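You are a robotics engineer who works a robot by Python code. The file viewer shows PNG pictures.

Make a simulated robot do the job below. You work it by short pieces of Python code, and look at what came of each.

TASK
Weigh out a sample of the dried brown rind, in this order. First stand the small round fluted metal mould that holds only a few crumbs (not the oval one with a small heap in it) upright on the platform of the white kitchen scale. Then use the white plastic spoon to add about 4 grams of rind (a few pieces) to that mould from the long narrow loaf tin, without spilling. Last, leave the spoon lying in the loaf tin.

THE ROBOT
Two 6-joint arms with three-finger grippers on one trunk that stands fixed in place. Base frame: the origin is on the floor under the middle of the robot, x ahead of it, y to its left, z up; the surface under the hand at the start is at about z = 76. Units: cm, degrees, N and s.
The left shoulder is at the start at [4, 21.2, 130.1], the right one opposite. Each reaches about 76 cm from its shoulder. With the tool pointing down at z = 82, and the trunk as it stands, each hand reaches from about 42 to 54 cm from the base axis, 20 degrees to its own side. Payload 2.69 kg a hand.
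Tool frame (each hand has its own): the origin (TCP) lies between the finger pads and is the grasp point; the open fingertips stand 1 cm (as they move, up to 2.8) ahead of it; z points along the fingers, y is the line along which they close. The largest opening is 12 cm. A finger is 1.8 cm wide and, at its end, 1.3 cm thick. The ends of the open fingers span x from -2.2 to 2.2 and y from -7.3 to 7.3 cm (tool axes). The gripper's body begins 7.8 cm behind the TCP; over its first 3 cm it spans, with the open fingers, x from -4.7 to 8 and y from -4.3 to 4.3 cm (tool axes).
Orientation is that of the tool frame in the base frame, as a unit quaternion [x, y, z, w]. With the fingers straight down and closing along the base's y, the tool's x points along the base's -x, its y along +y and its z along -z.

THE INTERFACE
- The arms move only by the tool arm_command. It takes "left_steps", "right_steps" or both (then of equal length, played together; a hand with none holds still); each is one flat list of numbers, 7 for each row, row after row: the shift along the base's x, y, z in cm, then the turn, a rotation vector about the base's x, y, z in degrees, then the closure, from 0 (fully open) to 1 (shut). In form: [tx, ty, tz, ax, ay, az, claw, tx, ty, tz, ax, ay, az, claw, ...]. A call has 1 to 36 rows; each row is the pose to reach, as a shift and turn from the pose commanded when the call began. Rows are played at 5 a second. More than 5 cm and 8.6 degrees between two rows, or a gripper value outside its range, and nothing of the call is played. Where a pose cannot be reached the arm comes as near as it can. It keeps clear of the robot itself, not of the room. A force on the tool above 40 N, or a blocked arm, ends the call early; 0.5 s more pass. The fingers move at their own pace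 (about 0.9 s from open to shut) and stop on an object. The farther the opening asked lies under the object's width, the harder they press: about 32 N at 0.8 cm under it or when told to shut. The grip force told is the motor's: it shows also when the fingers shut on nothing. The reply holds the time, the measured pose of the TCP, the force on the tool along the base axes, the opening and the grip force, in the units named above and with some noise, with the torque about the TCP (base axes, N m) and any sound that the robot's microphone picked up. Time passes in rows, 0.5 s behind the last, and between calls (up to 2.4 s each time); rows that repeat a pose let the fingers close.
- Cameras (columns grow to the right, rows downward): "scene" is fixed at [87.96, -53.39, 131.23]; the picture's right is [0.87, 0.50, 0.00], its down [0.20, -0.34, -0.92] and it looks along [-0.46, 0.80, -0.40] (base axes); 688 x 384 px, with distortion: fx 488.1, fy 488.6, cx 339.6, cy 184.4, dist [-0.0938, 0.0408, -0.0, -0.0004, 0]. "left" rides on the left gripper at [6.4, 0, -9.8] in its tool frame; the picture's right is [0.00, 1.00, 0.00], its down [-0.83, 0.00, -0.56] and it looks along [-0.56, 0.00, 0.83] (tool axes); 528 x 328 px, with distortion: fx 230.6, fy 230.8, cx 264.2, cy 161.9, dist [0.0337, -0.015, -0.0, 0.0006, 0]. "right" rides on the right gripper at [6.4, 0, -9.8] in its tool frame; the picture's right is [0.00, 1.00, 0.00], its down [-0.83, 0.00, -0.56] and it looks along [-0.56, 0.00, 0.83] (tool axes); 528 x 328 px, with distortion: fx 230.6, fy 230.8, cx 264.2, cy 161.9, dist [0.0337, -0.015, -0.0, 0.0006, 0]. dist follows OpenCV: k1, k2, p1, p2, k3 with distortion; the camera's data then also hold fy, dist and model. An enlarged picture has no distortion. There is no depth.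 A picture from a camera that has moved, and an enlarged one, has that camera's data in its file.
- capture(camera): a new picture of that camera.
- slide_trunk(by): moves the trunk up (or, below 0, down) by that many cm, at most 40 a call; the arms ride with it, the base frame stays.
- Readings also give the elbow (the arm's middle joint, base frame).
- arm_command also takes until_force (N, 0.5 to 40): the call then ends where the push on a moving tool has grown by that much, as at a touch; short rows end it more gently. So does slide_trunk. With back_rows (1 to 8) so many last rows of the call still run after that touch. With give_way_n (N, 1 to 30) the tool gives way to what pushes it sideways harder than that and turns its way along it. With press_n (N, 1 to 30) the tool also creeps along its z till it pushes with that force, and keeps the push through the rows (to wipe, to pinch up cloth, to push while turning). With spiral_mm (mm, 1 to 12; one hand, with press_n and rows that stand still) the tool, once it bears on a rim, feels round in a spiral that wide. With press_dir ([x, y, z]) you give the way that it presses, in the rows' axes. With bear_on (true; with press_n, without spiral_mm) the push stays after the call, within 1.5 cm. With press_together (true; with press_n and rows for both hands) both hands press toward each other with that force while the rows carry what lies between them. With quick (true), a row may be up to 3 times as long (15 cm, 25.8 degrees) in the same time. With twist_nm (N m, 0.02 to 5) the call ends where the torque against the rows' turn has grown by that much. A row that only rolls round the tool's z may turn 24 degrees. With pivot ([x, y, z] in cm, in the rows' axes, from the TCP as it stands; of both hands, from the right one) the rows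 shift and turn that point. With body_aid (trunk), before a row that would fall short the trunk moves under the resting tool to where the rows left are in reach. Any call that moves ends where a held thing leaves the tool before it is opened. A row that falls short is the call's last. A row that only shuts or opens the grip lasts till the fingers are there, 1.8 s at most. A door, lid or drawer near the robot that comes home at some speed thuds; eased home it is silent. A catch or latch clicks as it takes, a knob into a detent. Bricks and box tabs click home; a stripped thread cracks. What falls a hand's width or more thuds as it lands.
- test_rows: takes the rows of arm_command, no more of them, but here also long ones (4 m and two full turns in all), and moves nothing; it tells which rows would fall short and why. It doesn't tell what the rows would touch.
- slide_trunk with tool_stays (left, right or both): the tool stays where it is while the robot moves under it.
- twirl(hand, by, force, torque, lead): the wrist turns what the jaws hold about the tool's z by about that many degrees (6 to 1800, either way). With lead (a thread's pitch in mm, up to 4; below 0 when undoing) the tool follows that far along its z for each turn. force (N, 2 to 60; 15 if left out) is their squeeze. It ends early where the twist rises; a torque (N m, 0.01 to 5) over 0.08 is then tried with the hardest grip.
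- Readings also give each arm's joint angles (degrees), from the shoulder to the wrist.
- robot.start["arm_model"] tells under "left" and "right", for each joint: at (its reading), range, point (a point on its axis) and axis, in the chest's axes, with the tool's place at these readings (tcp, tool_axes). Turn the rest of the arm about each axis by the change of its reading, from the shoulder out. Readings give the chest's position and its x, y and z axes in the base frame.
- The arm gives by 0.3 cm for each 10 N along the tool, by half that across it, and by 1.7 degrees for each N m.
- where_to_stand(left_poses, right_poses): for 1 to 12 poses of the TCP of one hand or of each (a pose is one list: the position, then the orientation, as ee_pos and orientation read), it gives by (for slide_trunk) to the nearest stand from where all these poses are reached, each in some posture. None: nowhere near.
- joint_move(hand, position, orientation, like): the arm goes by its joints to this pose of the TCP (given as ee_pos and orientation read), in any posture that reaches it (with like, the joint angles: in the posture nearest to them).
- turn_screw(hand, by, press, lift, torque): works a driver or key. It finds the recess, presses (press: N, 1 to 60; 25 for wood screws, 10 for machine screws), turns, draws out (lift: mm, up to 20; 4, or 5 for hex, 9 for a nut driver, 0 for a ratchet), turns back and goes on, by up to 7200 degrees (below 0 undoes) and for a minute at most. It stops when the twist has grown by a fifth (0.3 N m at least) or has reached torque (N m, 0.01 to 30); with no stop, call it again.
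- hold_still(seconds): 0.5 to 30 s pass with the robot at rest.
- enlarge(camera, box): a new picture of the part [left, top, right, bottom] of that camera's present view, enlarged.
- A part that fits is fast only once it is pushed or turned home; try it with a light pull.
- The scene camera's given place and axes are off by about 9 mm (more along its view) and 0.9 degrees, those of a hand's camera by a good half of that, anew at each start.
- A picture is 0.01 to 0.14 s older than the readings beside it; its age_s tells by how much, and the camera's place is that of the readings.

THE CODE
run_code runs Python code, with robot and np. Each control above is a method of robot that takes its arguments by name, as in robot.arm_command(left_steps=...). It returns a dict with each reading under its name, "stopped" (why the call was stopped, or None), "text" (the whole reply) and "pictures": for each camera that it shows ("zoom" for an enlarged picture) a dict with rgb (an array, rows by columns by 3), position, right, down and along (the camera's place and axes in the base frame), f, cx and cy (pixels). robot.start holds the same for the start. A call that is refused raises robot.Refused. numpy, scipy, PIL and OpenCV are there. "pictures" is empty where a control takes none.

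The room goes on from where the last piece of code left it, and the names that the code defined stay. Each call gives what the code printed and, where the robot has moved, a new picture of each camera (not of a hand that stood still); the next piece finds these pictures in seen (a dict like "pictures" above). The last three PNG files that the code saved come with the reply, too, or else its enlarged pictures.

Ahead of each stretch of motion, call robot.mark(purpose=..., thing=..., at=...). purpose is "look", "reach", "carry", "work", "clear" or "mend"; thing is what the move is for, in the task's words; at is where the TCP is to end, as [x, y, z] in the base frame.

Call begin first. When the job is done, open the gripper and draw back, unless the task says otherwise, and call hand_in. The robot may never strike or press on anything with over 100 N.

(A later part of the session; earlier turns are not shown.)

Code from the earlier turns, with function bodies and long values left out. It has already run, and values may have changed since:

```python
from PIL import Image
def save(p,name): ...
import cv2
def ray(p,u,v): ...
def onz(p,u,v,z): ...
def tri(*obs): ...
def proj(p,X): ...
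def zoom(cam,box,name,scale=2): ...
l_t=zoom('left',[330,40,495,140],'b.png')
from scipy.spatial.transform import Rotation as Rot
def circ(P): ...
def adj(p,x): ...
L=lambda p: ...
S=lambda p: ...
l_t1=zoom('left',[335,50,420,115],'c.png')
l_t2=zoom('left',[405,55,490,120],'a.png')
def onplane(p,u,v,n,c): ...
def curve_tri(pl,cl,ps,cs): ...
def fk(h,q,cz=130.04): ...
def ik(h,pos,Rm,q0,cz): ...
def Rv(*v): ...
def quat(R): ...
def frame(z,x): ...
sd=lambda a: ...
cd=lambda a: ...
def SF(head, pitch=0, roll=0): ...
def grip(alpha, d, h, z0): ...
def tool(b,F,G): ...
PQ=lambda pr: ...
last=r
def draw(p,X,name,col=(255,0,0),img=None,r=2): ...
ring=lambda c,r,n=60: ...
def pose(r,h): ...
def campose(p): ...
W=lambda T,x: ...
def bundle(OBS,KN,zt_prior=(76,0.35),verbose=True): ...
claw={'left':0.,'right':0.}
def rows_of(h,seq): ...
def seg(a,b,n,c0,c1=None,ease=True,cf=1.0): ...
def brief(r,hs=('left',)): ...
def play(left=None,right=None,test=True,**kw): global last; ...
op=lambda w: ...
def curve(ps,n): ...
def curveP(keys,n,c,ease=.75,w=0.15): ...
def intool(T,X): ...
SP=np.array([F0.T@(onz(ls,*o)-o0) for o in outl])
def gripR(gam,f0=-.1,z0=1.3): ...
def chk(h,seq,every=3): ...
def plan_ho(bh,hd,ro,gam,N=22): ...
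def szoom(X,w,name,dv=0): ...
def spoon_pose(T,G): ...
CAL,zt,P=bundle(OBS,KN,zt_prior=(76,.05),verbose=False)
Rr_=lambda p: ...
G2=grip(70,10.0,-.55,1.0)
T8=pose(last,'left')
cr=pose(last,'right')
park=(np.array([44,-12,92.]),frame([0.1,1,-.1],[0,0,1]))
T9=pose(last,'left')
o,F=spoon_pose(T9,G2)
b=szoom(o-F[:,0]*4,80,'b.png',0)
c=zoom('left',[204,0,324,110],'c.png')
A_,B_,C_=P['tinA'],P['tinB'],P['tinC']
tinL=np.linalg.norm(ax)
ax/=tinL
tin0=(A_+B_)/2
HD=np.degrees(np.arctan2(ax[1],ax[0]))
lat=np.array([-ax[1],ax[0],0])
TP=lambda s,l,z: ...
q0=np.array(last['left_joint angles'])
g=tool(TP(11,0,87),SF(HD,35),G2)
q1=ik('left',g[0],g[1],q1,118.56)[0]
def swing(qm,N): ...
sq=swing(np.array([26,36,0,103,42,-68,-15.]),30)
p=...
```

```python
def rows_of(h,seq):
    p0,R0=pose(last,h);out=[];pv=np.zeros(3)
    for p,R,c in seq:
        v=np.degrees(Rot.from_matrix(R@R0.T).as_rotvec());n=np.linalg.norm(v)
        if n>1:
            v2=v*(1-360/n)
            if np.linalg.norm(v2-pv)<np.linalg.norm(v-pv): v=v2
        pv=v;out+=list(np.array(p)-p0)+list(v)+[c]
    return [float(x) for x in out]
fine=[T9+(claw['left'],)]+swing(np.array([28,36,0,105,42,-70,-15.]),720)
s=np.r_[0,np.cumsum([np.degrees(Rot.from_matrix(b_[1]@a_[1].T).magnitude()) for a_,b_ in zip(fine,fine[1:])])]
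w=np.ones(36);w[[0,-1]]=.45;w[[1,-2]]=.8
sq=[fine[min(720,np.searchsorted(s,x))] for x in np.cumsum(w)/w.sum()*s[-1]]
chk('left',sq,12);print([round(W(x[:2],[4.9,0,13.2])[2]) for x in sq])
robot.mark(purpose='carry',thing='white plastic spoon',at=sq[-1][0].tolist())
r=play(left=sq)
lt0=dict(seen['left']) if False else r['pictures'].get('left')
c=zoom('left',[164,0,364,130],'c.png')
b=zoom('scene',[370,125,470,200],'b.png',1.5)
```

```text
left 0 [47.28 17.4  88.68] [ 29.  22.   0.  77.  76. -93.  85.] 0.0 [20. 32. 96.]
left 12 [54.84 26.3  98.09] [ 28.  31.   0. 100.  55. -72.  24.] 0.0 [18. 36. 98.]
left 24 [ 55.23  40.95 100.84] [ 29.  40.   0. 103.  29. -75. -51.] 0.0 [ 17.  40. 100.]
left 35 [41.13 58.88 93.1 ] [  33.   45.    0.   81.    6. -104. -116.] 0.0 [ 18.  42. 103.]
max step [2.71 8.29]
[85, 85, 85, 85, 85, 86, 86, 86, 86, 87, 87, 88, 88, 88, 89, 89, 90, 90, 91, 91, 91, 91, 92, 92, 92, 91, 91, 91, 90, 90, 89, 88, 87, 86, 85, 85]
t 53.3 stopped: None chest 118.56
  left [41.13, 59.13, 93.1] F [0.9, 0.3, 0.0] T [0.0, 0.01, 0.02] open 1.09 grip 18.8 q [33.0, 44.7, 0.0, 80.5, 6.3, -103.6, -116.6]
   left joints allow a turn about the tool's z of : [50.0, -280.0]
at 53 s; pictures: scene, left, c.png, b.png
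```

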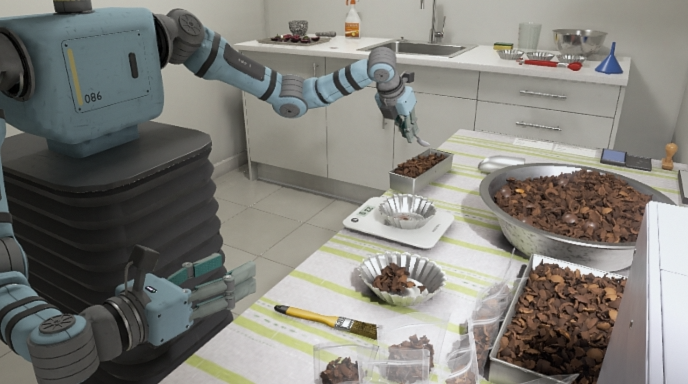

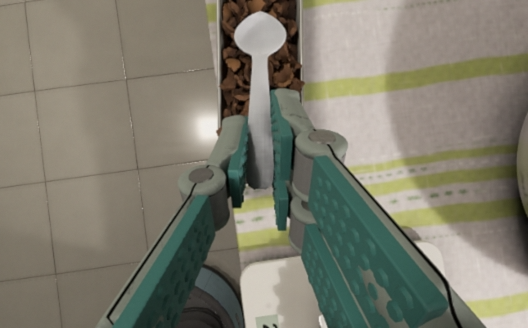

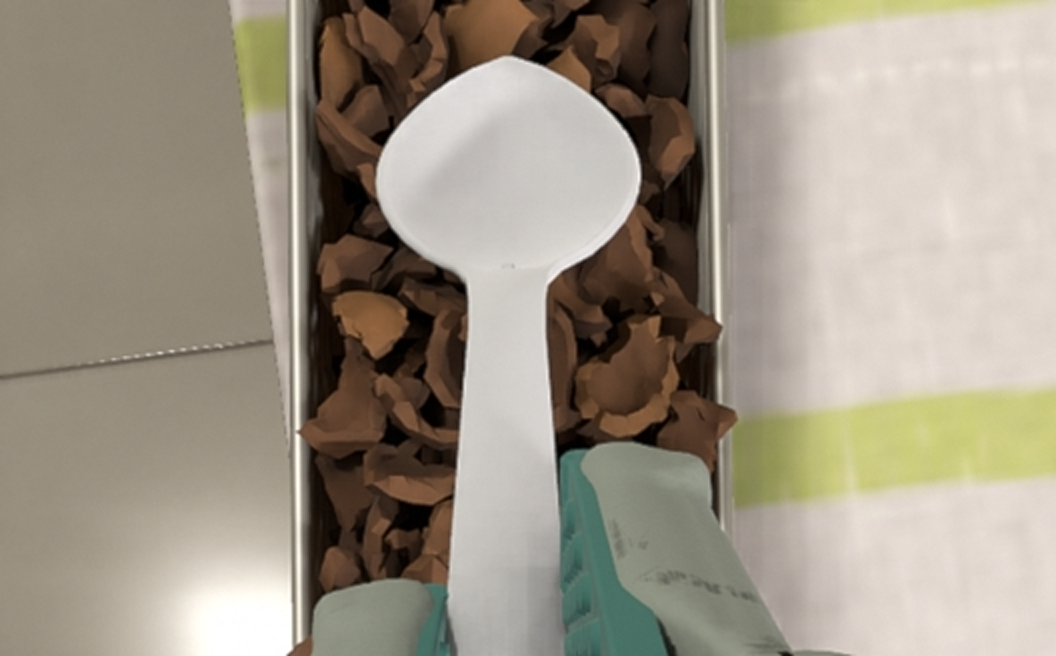

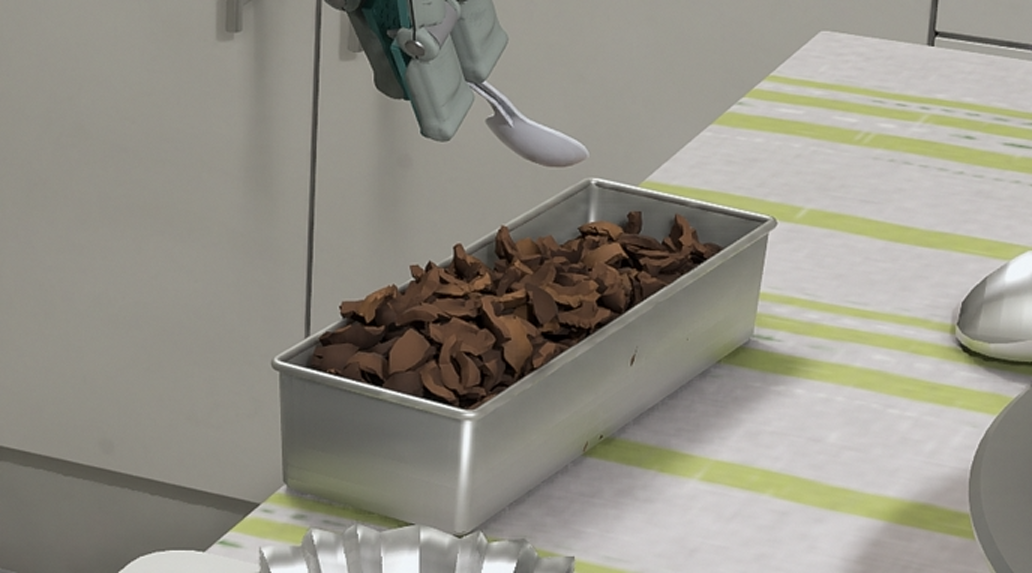

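```python
lt_a=c;st_a=b
def ortho(p,z,sr=(-1,25),lr=(5,-5),k=40):
    ss_=np.arange(sr[0],sr[1],1/k);ll=np.arange(lr[0],lr[1],-1/k)
    X=tin0[None,None]+ss_[None,:,None]*ax+ll[:,None,None]*lat;X[...,2]=z
    uv=proj(p,X.reshape(-1,3)).reshape(len(ll),len(ss_),2).astype(np.float32)
    return cv2.remap(p['rgb'],uv[...,0],uv[...,1],cv2.INTER_LINEAR)
def gam(im,g=.65): return (255*(im/255.)**g).astype(np.uint8)
def ticks(im):
    for s_ in range(0,25,2): cv2.putText(im,str(s_),((s_+1)*40-6,18),0,.5,(255,0,0),1);cv2.line(im,((s_+1)*40,22),((s_+1)*40,34),(255,0,0),1)
    return im
im=np.vstack([ticks(gam(ortho(L(l_t),80.3))),ticks(gam(ortho(L(lt_a),80.3)))]);Image.fromarray(im).save('a.png')
T=pose(last,'left');X,e=tri((L(c),507,56),(S(b),589,155));print('tip in tool',intool(T,X),e,X, 'model',intool(T,spoon_pose(T,G2)[0]+spoon_pose(T,G2)[1]@SP[0]))
def tc(X): return np.array([(X-tin0)@ax,(X-tin0)@lat,X[2]])
for uv in [(297,10),(299,600),(713,10),(727,500)]: print(tc(onz(L(c),*uv,80.8)))
for nm,a_,b_ in [('orange2',(l_t2,485,355),(490,25)),('orange s11',(l_t2,240,200),(370,320)),('orange s17',(l_t2,540,170),(340,55)),('flat2',(l_t1,748,525),(625,380)),('peak',(l_t1,856,158),(300,433)),('arc',(l_t2,400,225),(320,105))]:
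    X,e=tri((L(a_[0]),*a_[1:]),(L(c),*b_));print(nm,tc(X),e)
c2=zoom('left',[204,0,324,110],'c.png')
b2=zoom('scene',[405,122,440,146],'b.png',1.5)
```

```text
tip in tool [ 5.15  0.38 13.06] [0.33, 0.33] [42.91 70.68 85.31] model [ 4.99  0.02 12.97]
[17.57  3.93 80.8 ]
[ 6.37  3.97 80.8 ]
[17.47 -3.93 80.8 ]
[ 8.16 -4.06 80.8 ]
orange2 [17.78  0.29 79.94] [0.05, 0.05]
orange s11 [11.42  2.52 81.17] [0.06, 0.06]
orange s17 [17.42  3.27 79.55] [0.11, 0.11]
flat2 [10.27 -2.17 81.2 ] [0.03, 0.03]
peak [ 9.31  3.82 81.31] [0.03, 0.03]
arc [13.43  2.85 83.26] [0.66, 0.66]
at 53 s; pictures: a.png, c.png, b.png
```

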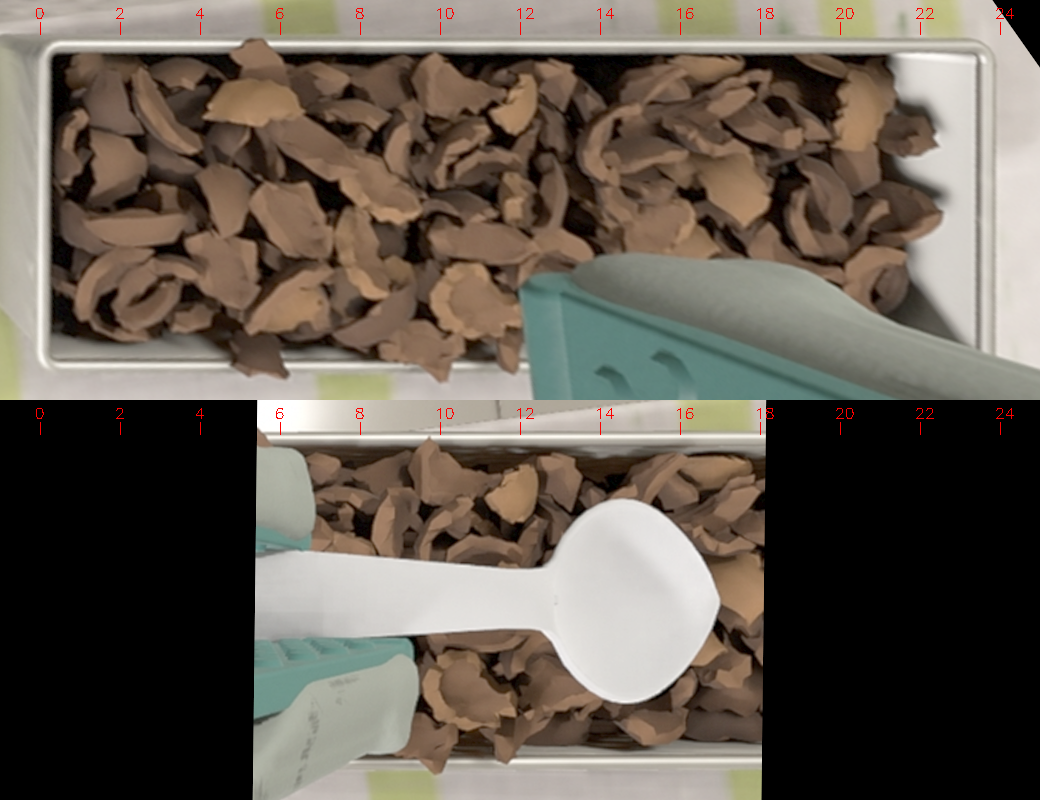

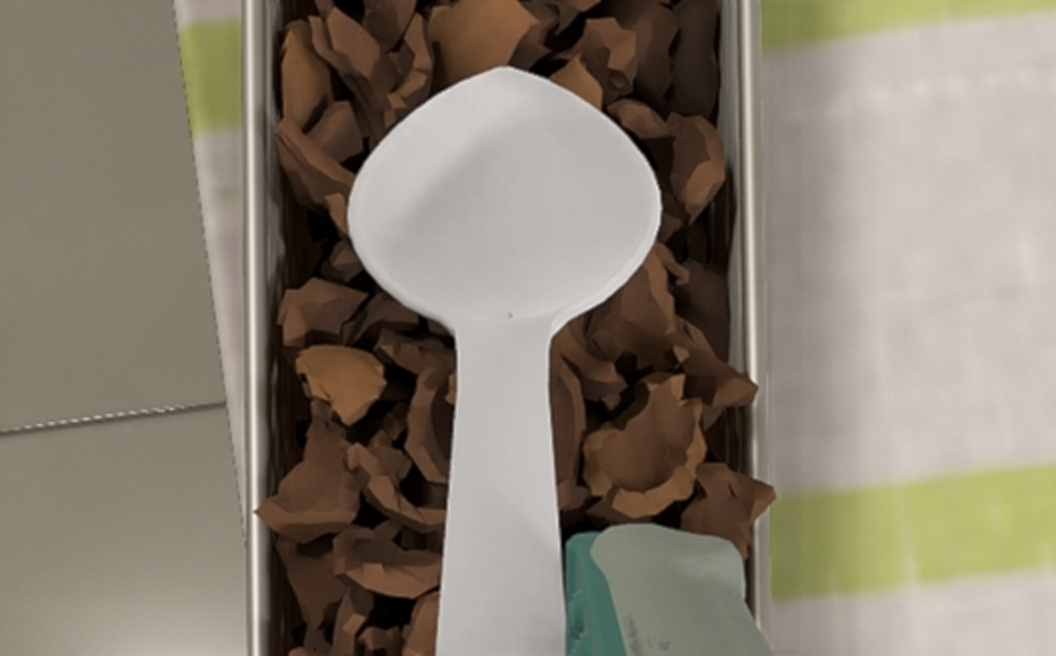

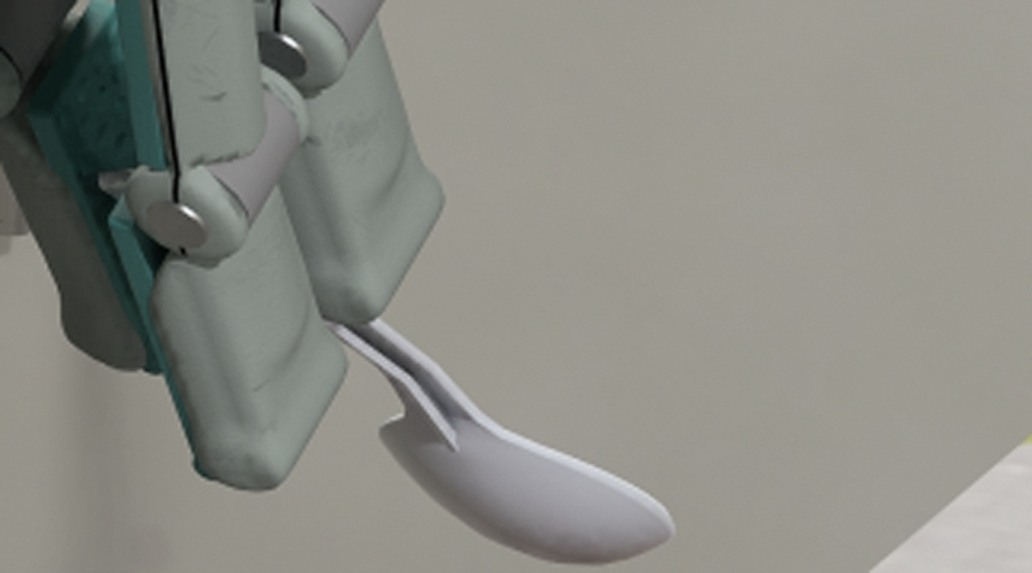

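```python
TIP=np.array([2.95,0,0.03])
def tipP(s,l,z,th,roll=0,dh=0):
    F=SF(HD+dh,th,roll);return tool(TP(s,l,z)-F@TIP,F,G2)
def state():
    T=pose(last,'left');o,F=spoon_pose(T,G2);e=Rot.from_matrix(F).as_euler('ZYX',degrees=True)
    print('tip',tc(o+F@TIP),o+F@TIP,'head,pitch,roll',e,'finger',tc(W(T,[-2.2,1,2.75])))
def look(sb=[385,130,465,190]):
    global zl,zs
    zl=zoom('left',[174,0,354,115],'c.png');zs=zoom('scene',sb,'b.png',1.5);state()
cur=pose(last,'left');cl_=claw['left']
s1=curveP([cur,tipP(13.4,0,83,44),tipP(13.6,0,81.2,47)],10,cl_)
s2=curveP([s1[-1][:2],tipP(14.5,0,79.6,47),tipP(16.2,0,78.1,44)],14,cl_,ease=.2)
chk('left',s1+s2,6)
robot.mark(purpose='work',thing='dried brown rind in the loaf tin',at=tipP(19.5,0,77.8,38)[0].tolist())
r=play(left=s1+s2,until_force=3)
look()
```

```text
left 0 [41.15 59.23 93.08] [  34.   45.    0.   79.    7. -103. -117.] 0.0 [ 18.  42. 103.]
left 6 [41.34 60.56 91.97] [  40.   47.    0.   66.   15. -100. -122.] 0.0 [ 19.  43. 105.]
left 12 [41.43 61.3  90.47] [  41.   47.    0.   61.   15.  -97. -124.] 0.0 [ 19.  42. 105.]
left 18 [41.54 62.25 88.8 ] [  42.   46.    0.   56.   14.  -92. -124.] 0.0 [ 20.  42. 105.]
left 23 [41.63 62.97 87.58] [  40.   45.    0.   54.   12.  -88. -124.] 0.0 [ 20.  42. 105.]
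max step [0.38 2.02]
t 58.6 stopped: None chest 118.56
  left [41.56, 62.87, 87.43] F [0.2, -0.7, 0.6] T [0.11, -0.02, 0.01] open 1.09 grip 19.4 q [39.5, 45.1, 0.0, 55.6, 11.9, -88.4, -123.6]
   left joints allow a turn about the tool's z of : [40.0, -290.0]
tip [16.11  0.01 77.97] [42.82 72.97 77.97] head,pitch,roll [82.87 43.88  0.13] finger [ 5.16 -0.93 83.99]
at 60 s; pictures: scene, left, c.png, b.png
```

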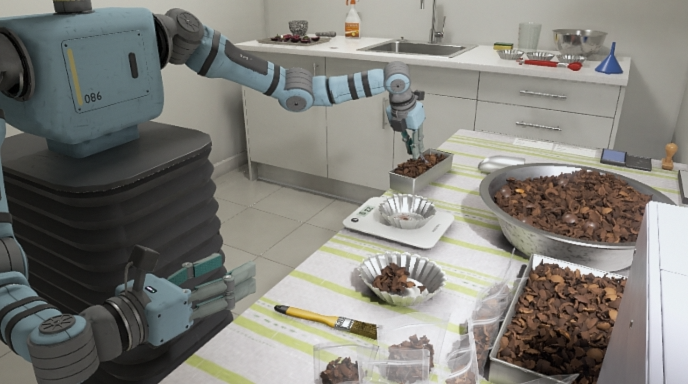

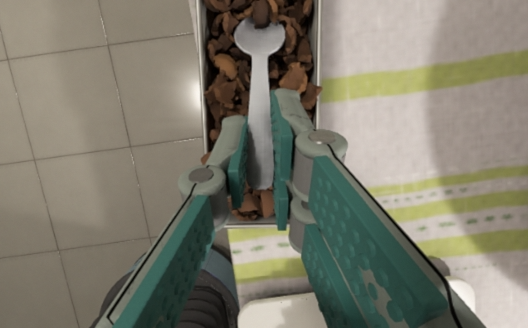

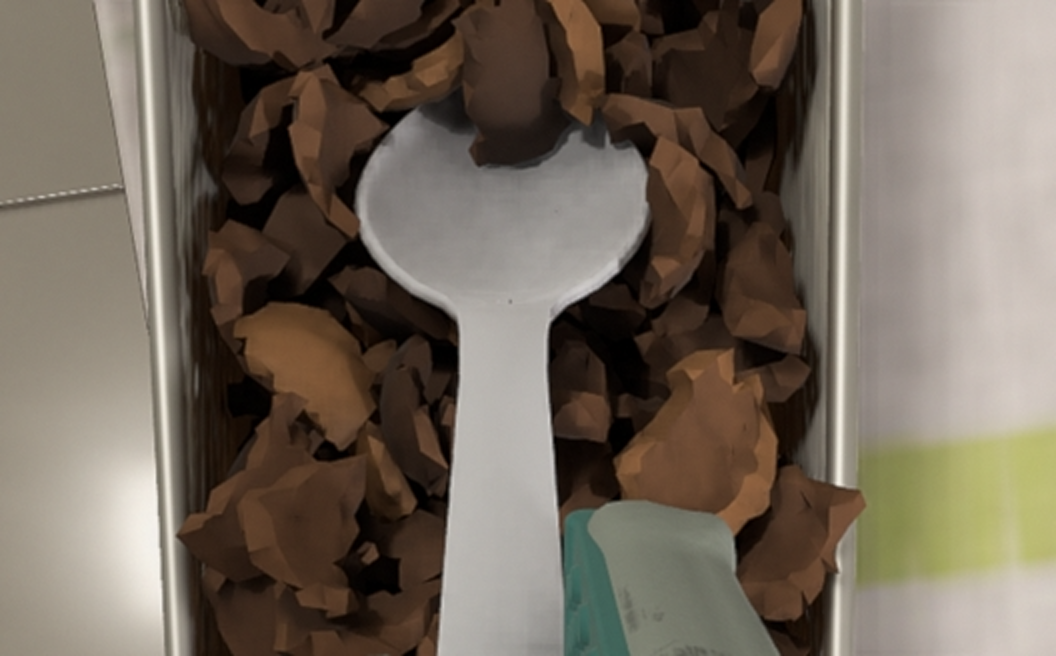

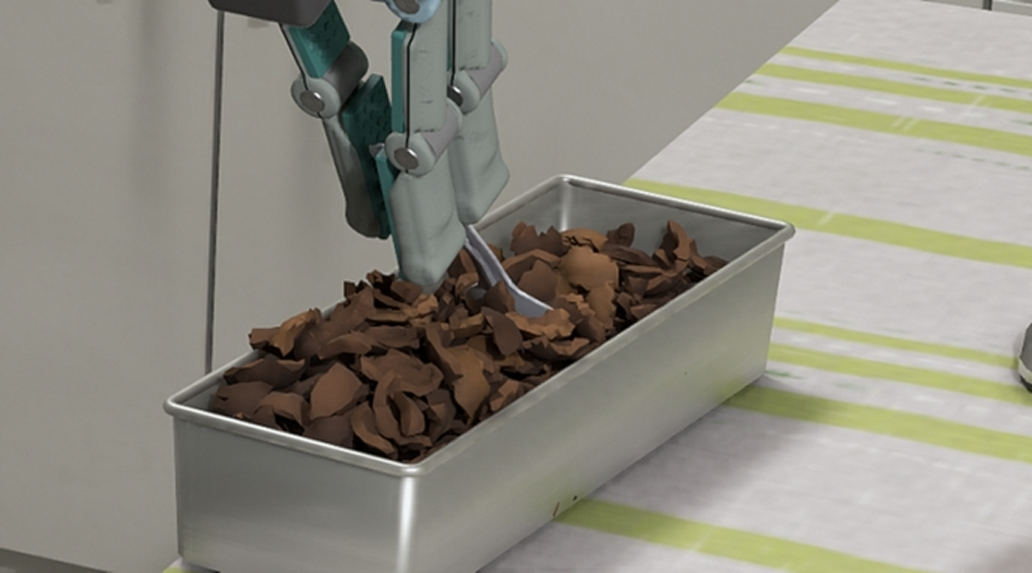

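```python
cur=pose(last,'left')
s1=curveP([cur,tipP(17.8,0,77.85,40),tipP(19.3,0,77.9,36.5)],14,cl_,ease=.2)
r=play(left=s1,until_force=3)
look()
```

```text
t 65.9 stopped: None chest 118.56
  left [41.83, 64.72, 86.1] F [-0.2, -0.1, -0.3] T [-0.04, -0.02, 0.01] open 1.09 grip 19.2 q [37.8, 43.3, 0.0, 52.8, 4.7, -80.2, -121.0]
   left joints allow a turn about the tool's z of : [50.0, -290.0]
tip [19.1   0.04 78.02] [43.16 75.94 78.02] head,pitch,roll [83.23 36.57  0.  ] finger [ 7.48 -0.99 82.59]
at 67 s; pictures: scene, left, c.png, b.png
```

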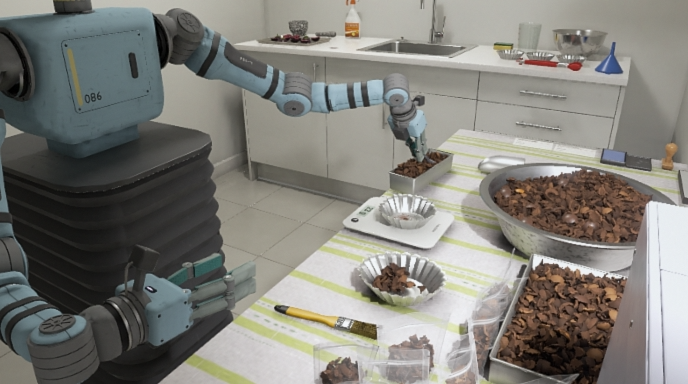

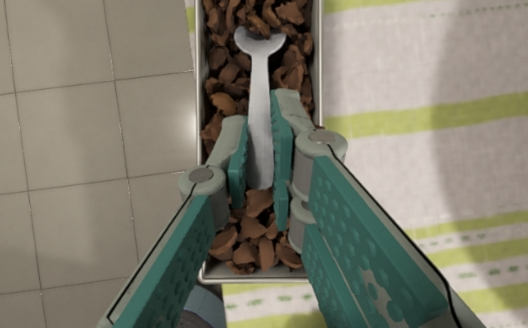

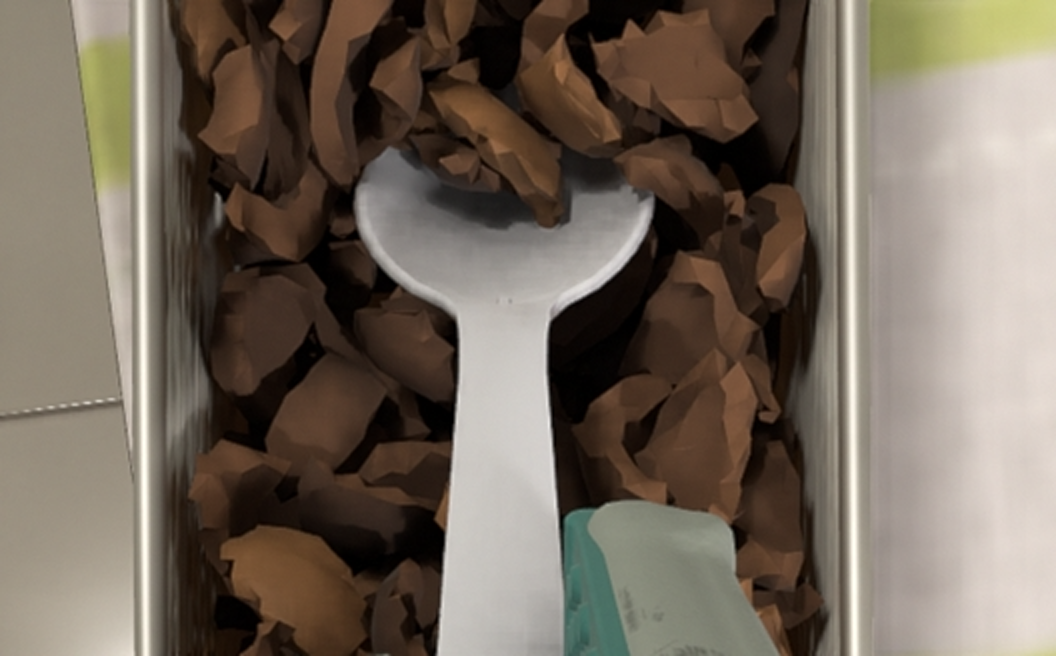

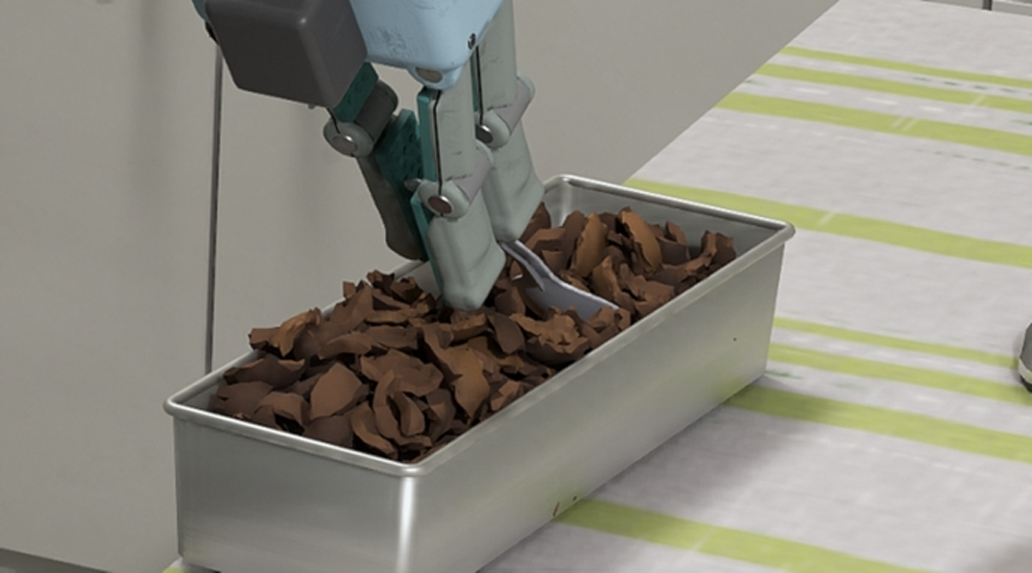

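```python
cur=pose(last,'left')
s1=curveP([cur,tipP(20.6,0,78.4,32),tipP(21.2,0,79.7,25.5),tipP(21.0,0,81.4,18.5)],20,cl_,ease=.3)
r=play(left=s1,until_force=3)
look([395,130,465,180])
```

```text
t 74.2 stopped: None chest 118.56
  left [41.72, 64.92, 85.59] F [-0.5, -0.3, -0.7] T [-0.02, 0.03, -0.03] open 1.09 grip 19.3 q [27.6, 38.4, 0.0, 62.7, -14.2, -75.3, -109.1]
   left joints allow a turn about the tool's z of : [60.0, -280.0]
tip [21.22  0.15 81.37] [43.3  78.06 81.37] head,pitch,roll [83.13 18.67 -0.27] finger [ 8.76 -0.87 82.16]
at 75 s; pictures: scene, left, c.png, b.png
```

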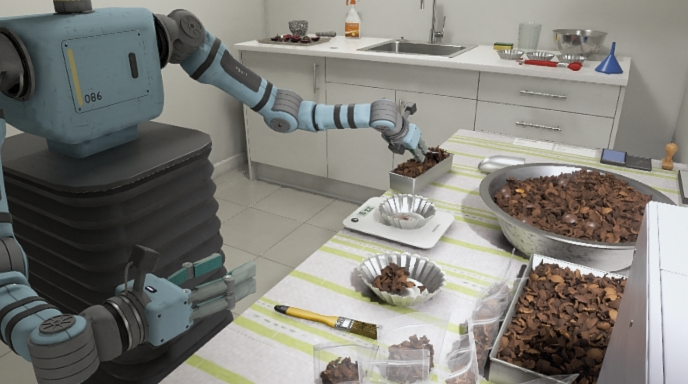

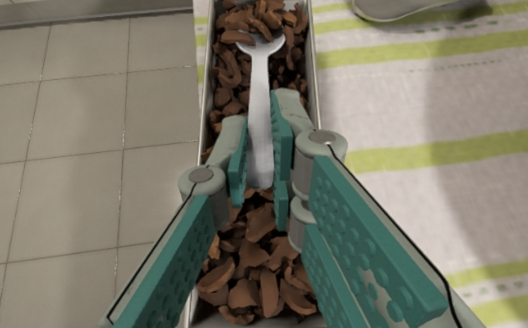

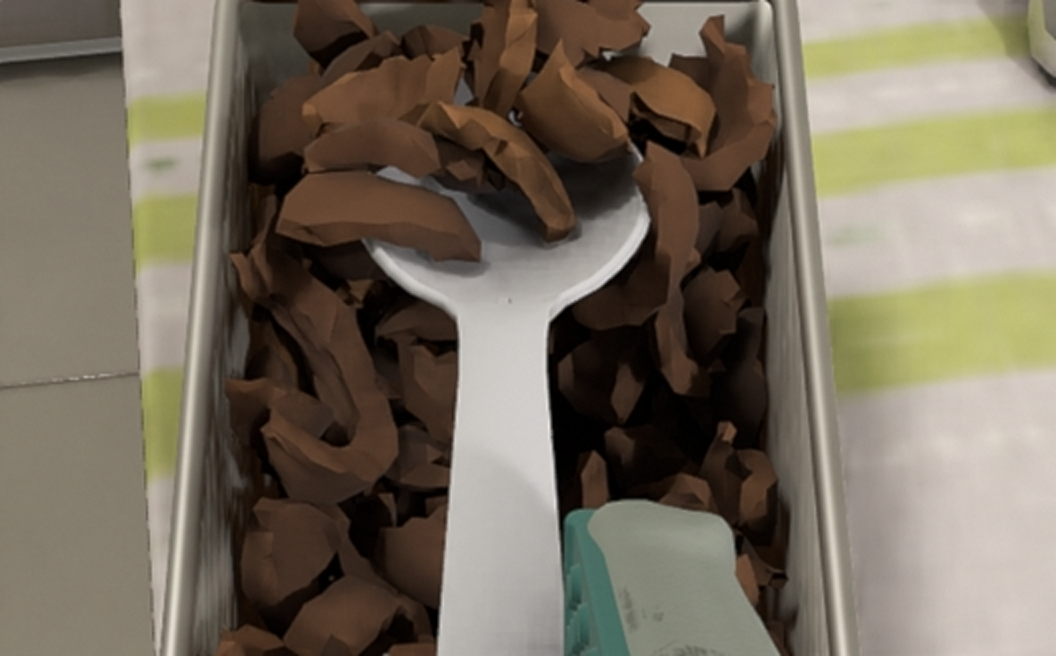

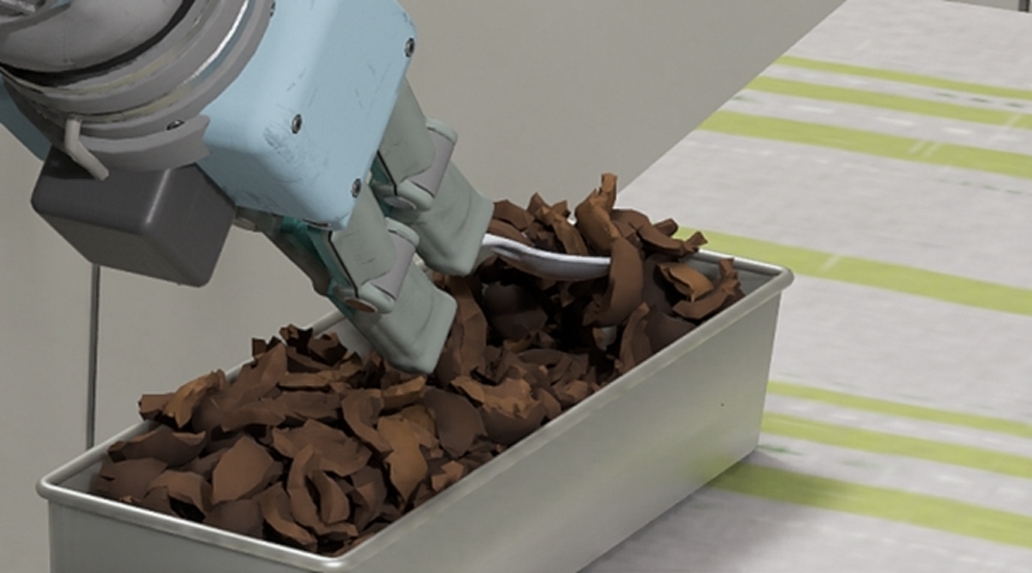

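```python
zs=zoom('scene',[422,139,454,163],'b.png',1.5)
zl=zoom('left',[214,0,314,62],'c.png')
Image.fromarray(gam(zs['rgb'],.7)).save('b.png');Image.fromarray(gam(zl['rgb'],.7)).save('c.png')
```

```text
at 79 s; pictures: b.png, c.png
```

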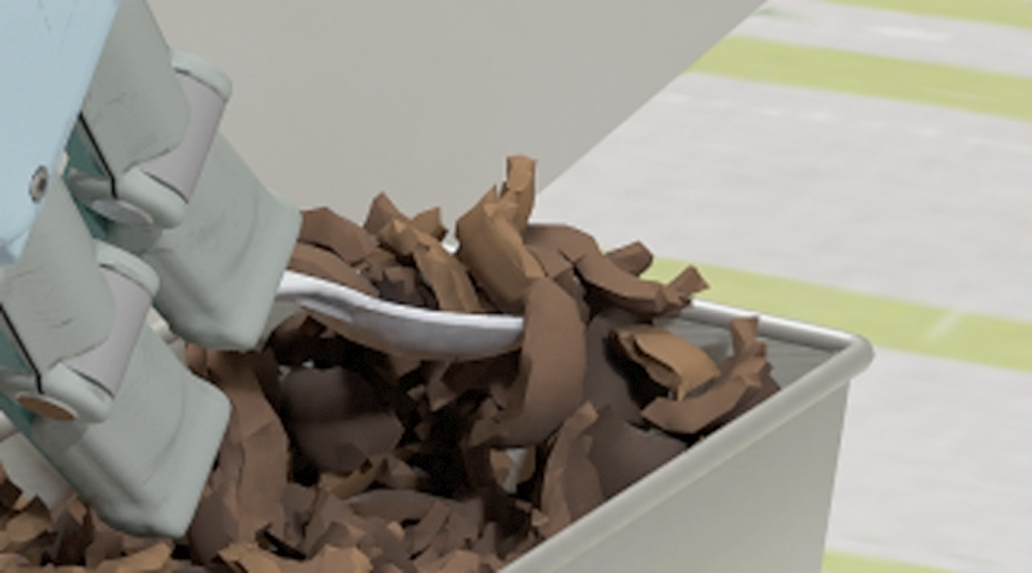

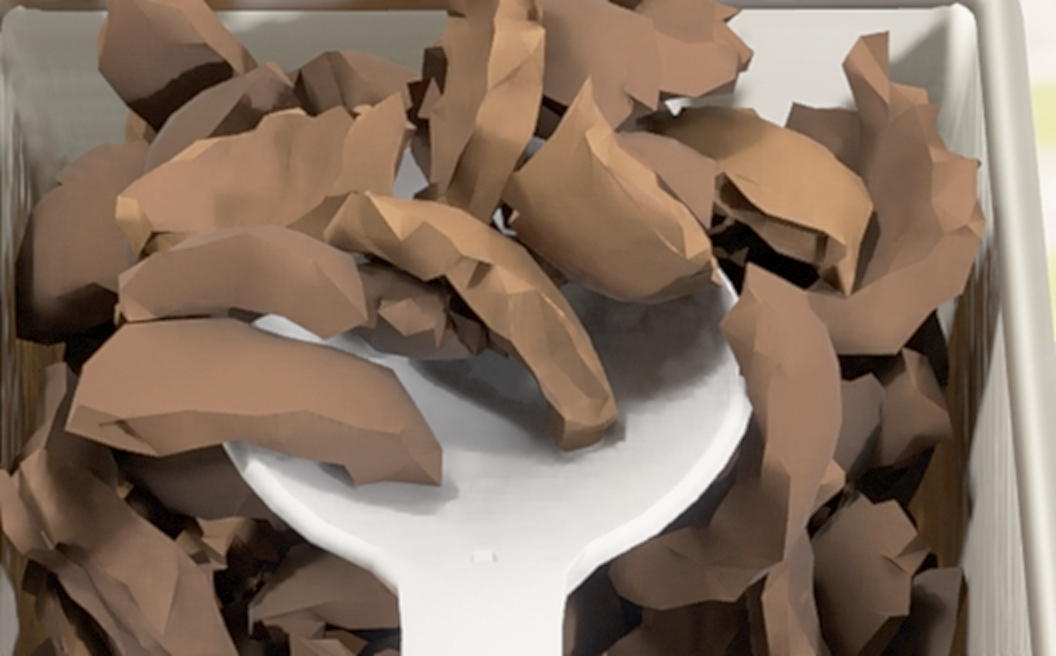

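```python
cur=pose(last,'left')
s1=curveP([cur,tipP(19.5,0,81.6,18),tipP(17.8,-.2,82.0,16.5)],14,cl_,ease=.5)
robot.mark(purpose='work',thing='dried brown rind in the loaf tin',at=s1[-1][0].tolist())
r=play(left=s1,until_force=3)
def look2():
    global zl,zs,zw
    T=pose(last,'left');o,F=spoon_pose(T,G2)
    zl=zoom('left',[204,0,324,75],'c.png');zs=szoom(o,44,'b.png',0);zw=zoom('scene',[335,135,485,235],'a.png',1.5)
    Image.fromarray(gam(zs['rgb'],.75)).save('b.png');Image.fromarray(gam(zl['rgb'],.75)).save('c.png');state()
look2()
```

```text
t 82.2 stopped: None chest 118.56
  left [41.87, 61.26, 85.65] F [0.2, -0.4, 0.2] T [-0.03, 0.0, -0.01] open 1.09 grip 18.8 q [23.9, 34.5, 0.0, 71.6, -19.6, -81.3, -107.0]
   left joints allow a turn about the tool's z of : [60.0, -280.0]
tip [17.77 -0.45 81.99] [43.49 74.56 81.99] head,pitch,roll [83.07 16.24 -0.15] finger [ 5.29 -1.45 82.25]
at 82 s; pictures: scene, left, a.png, b.png, c.png
```

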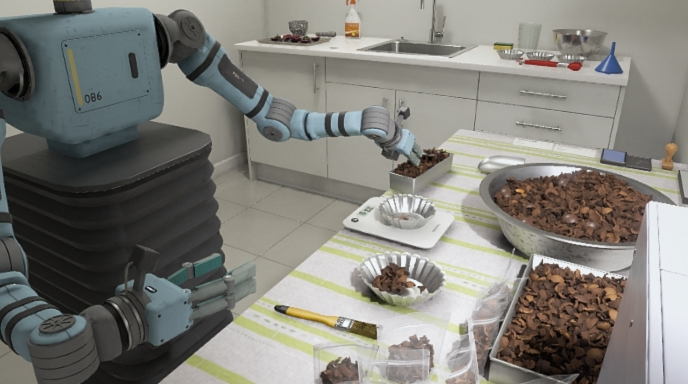

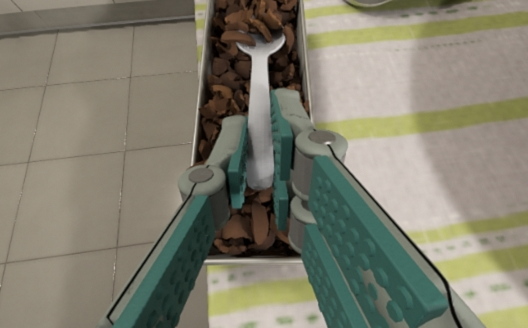

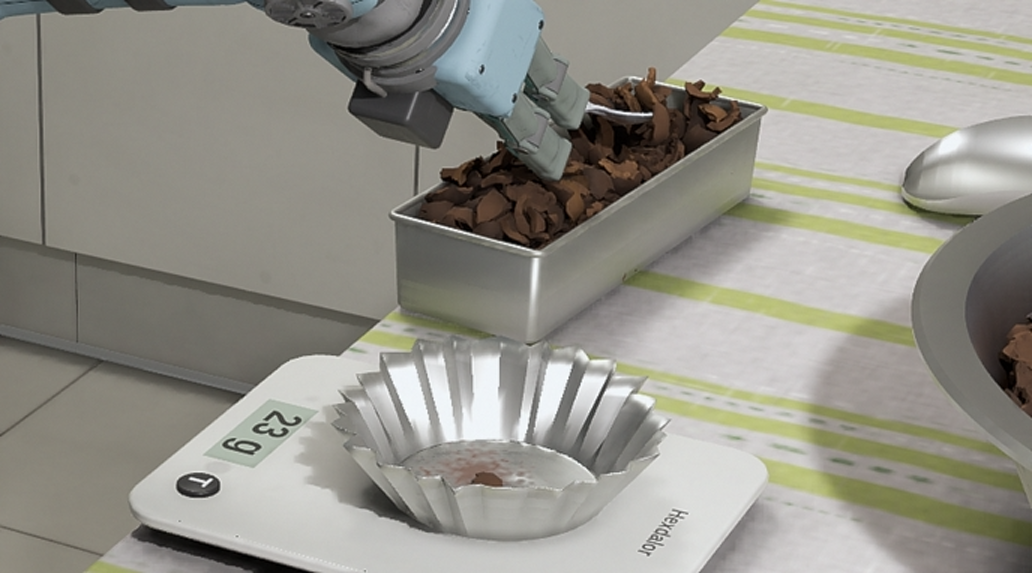

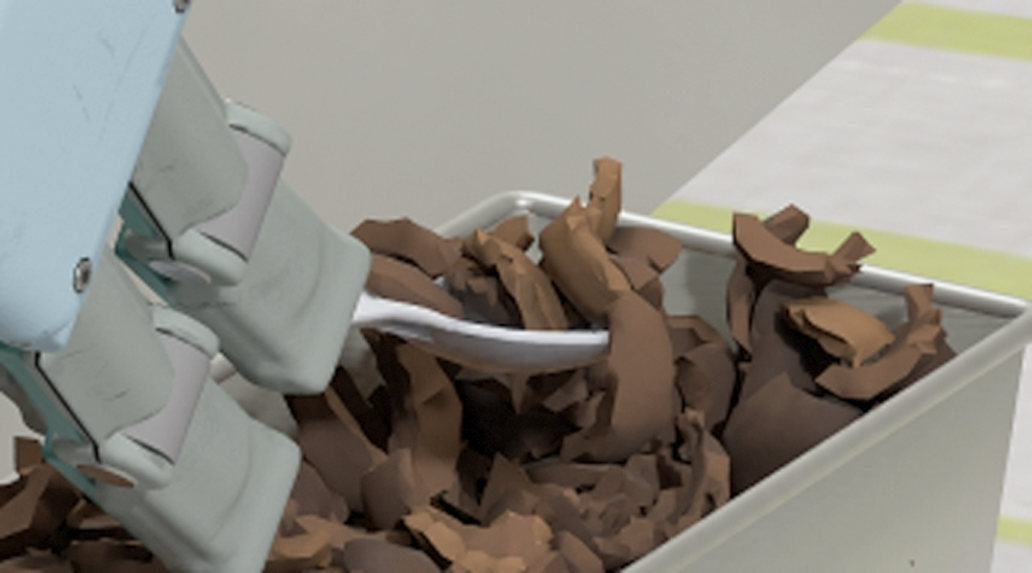

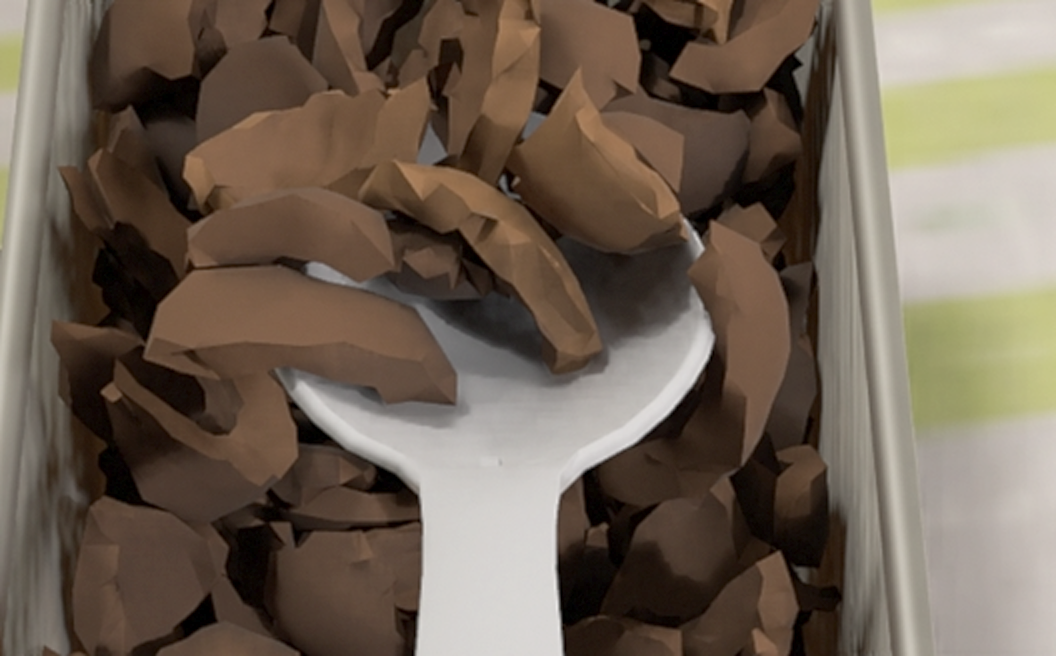

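```python
s1=[tipP(17.8+d,-.2,82.0,16.3)+(cl_,) for d in (-.4,.6,-.7,.6,-.7,.6,-.7,0,0)]
robot.mark(purpose='work',thing='dried brown rind on the spoon',at=s1[-1][0].tolist())
r=play(left=s1)
look2()
```

```text
t 84.5 stopped: None chest 118.56
  left [41.56, 61.27, 85.57] F [0.6, -0.3, 0.1] T [-0.02, 0.03, 0.02] open 1.09 grip 19.4 q [23.4, 34.9, 0.0, 72.1, -19.1, -81.5, -107.0]
   left joints allow a turn about the tool's z of : [60.0, -280.0]
tip [17.74 -0.14 81.91] [43.18 74.57 81.91] head,pitch,roll [83.07 16.24 -0.15] finger [ 5.26 -1.15 82.17]
at 85 s; pictures: scene, a.png, b.png, c.png
```

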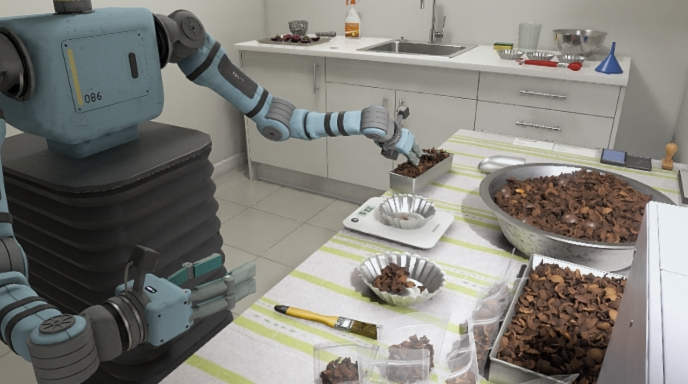

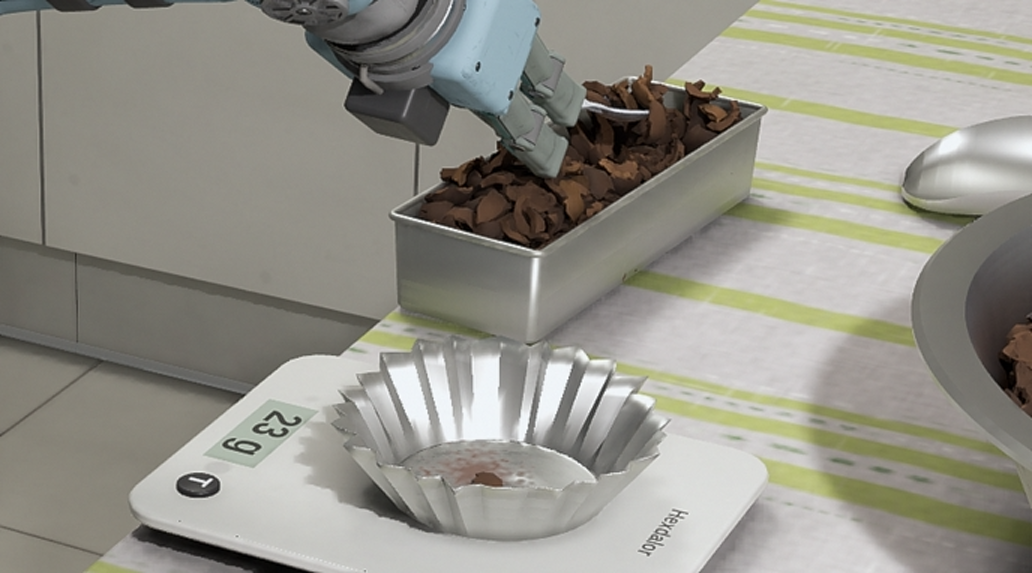

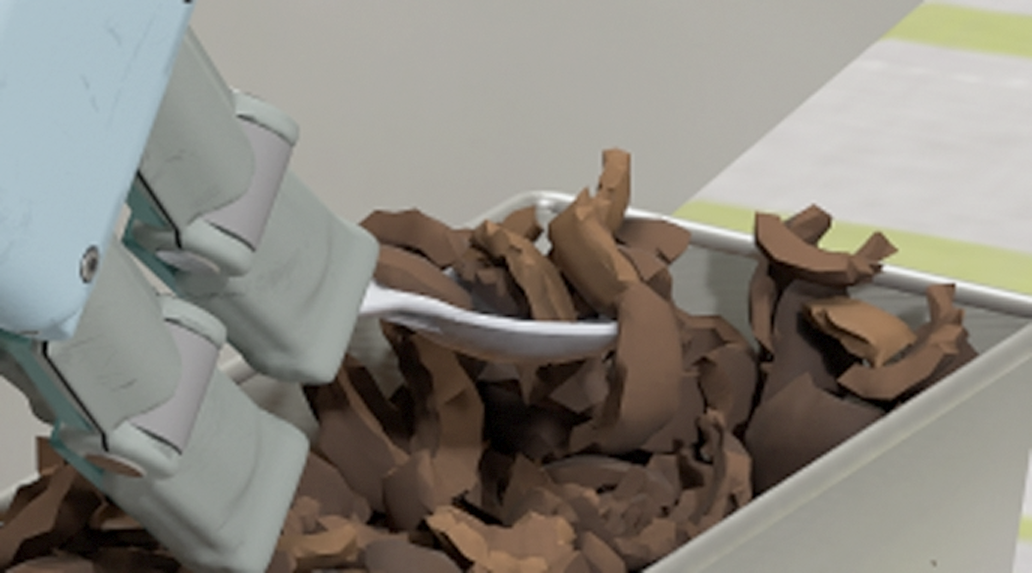

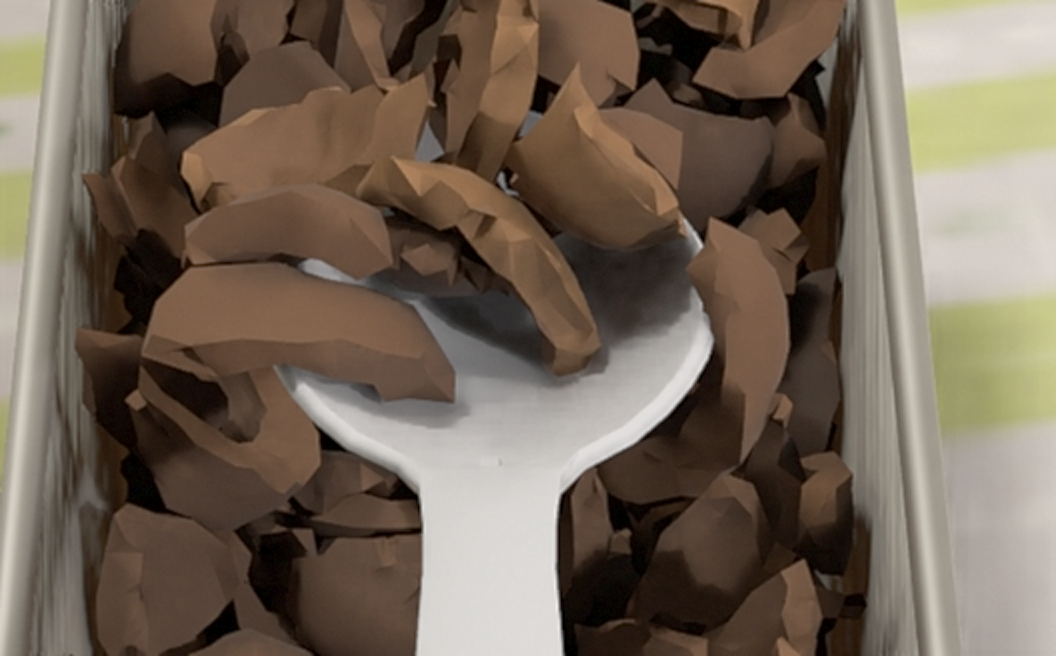

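```python
cur=pose(last,'left')
s1=seg(cur,tipP(17.8,-.6,81.8,16.5,-24),12,cl_)
r=play(left=s1)
look2()
```

```text
t 87.7 stopped: None chest 118.56
  left [42.06, 61.26, 85.67] F [-0.2, -0.3, -0.4] T [-0.03, 0.02, 0.01] open 1.09 grip 19.2 q [16.5, 38.2, 0.0, 78.8, -14.5, -75.3, -82.3]
   left joints allow a turn about the tool's z of : [90.0, -250.0]
tip [17.77 -0.59 81.92] [43.63 74.54 81.92] head,pitch,roll [ 82.87  16.55 -23.73] finger [ 5.47 -2.76 82.89]
at 88 s; pictures: scene, left, a.png, b.png, c.png
```

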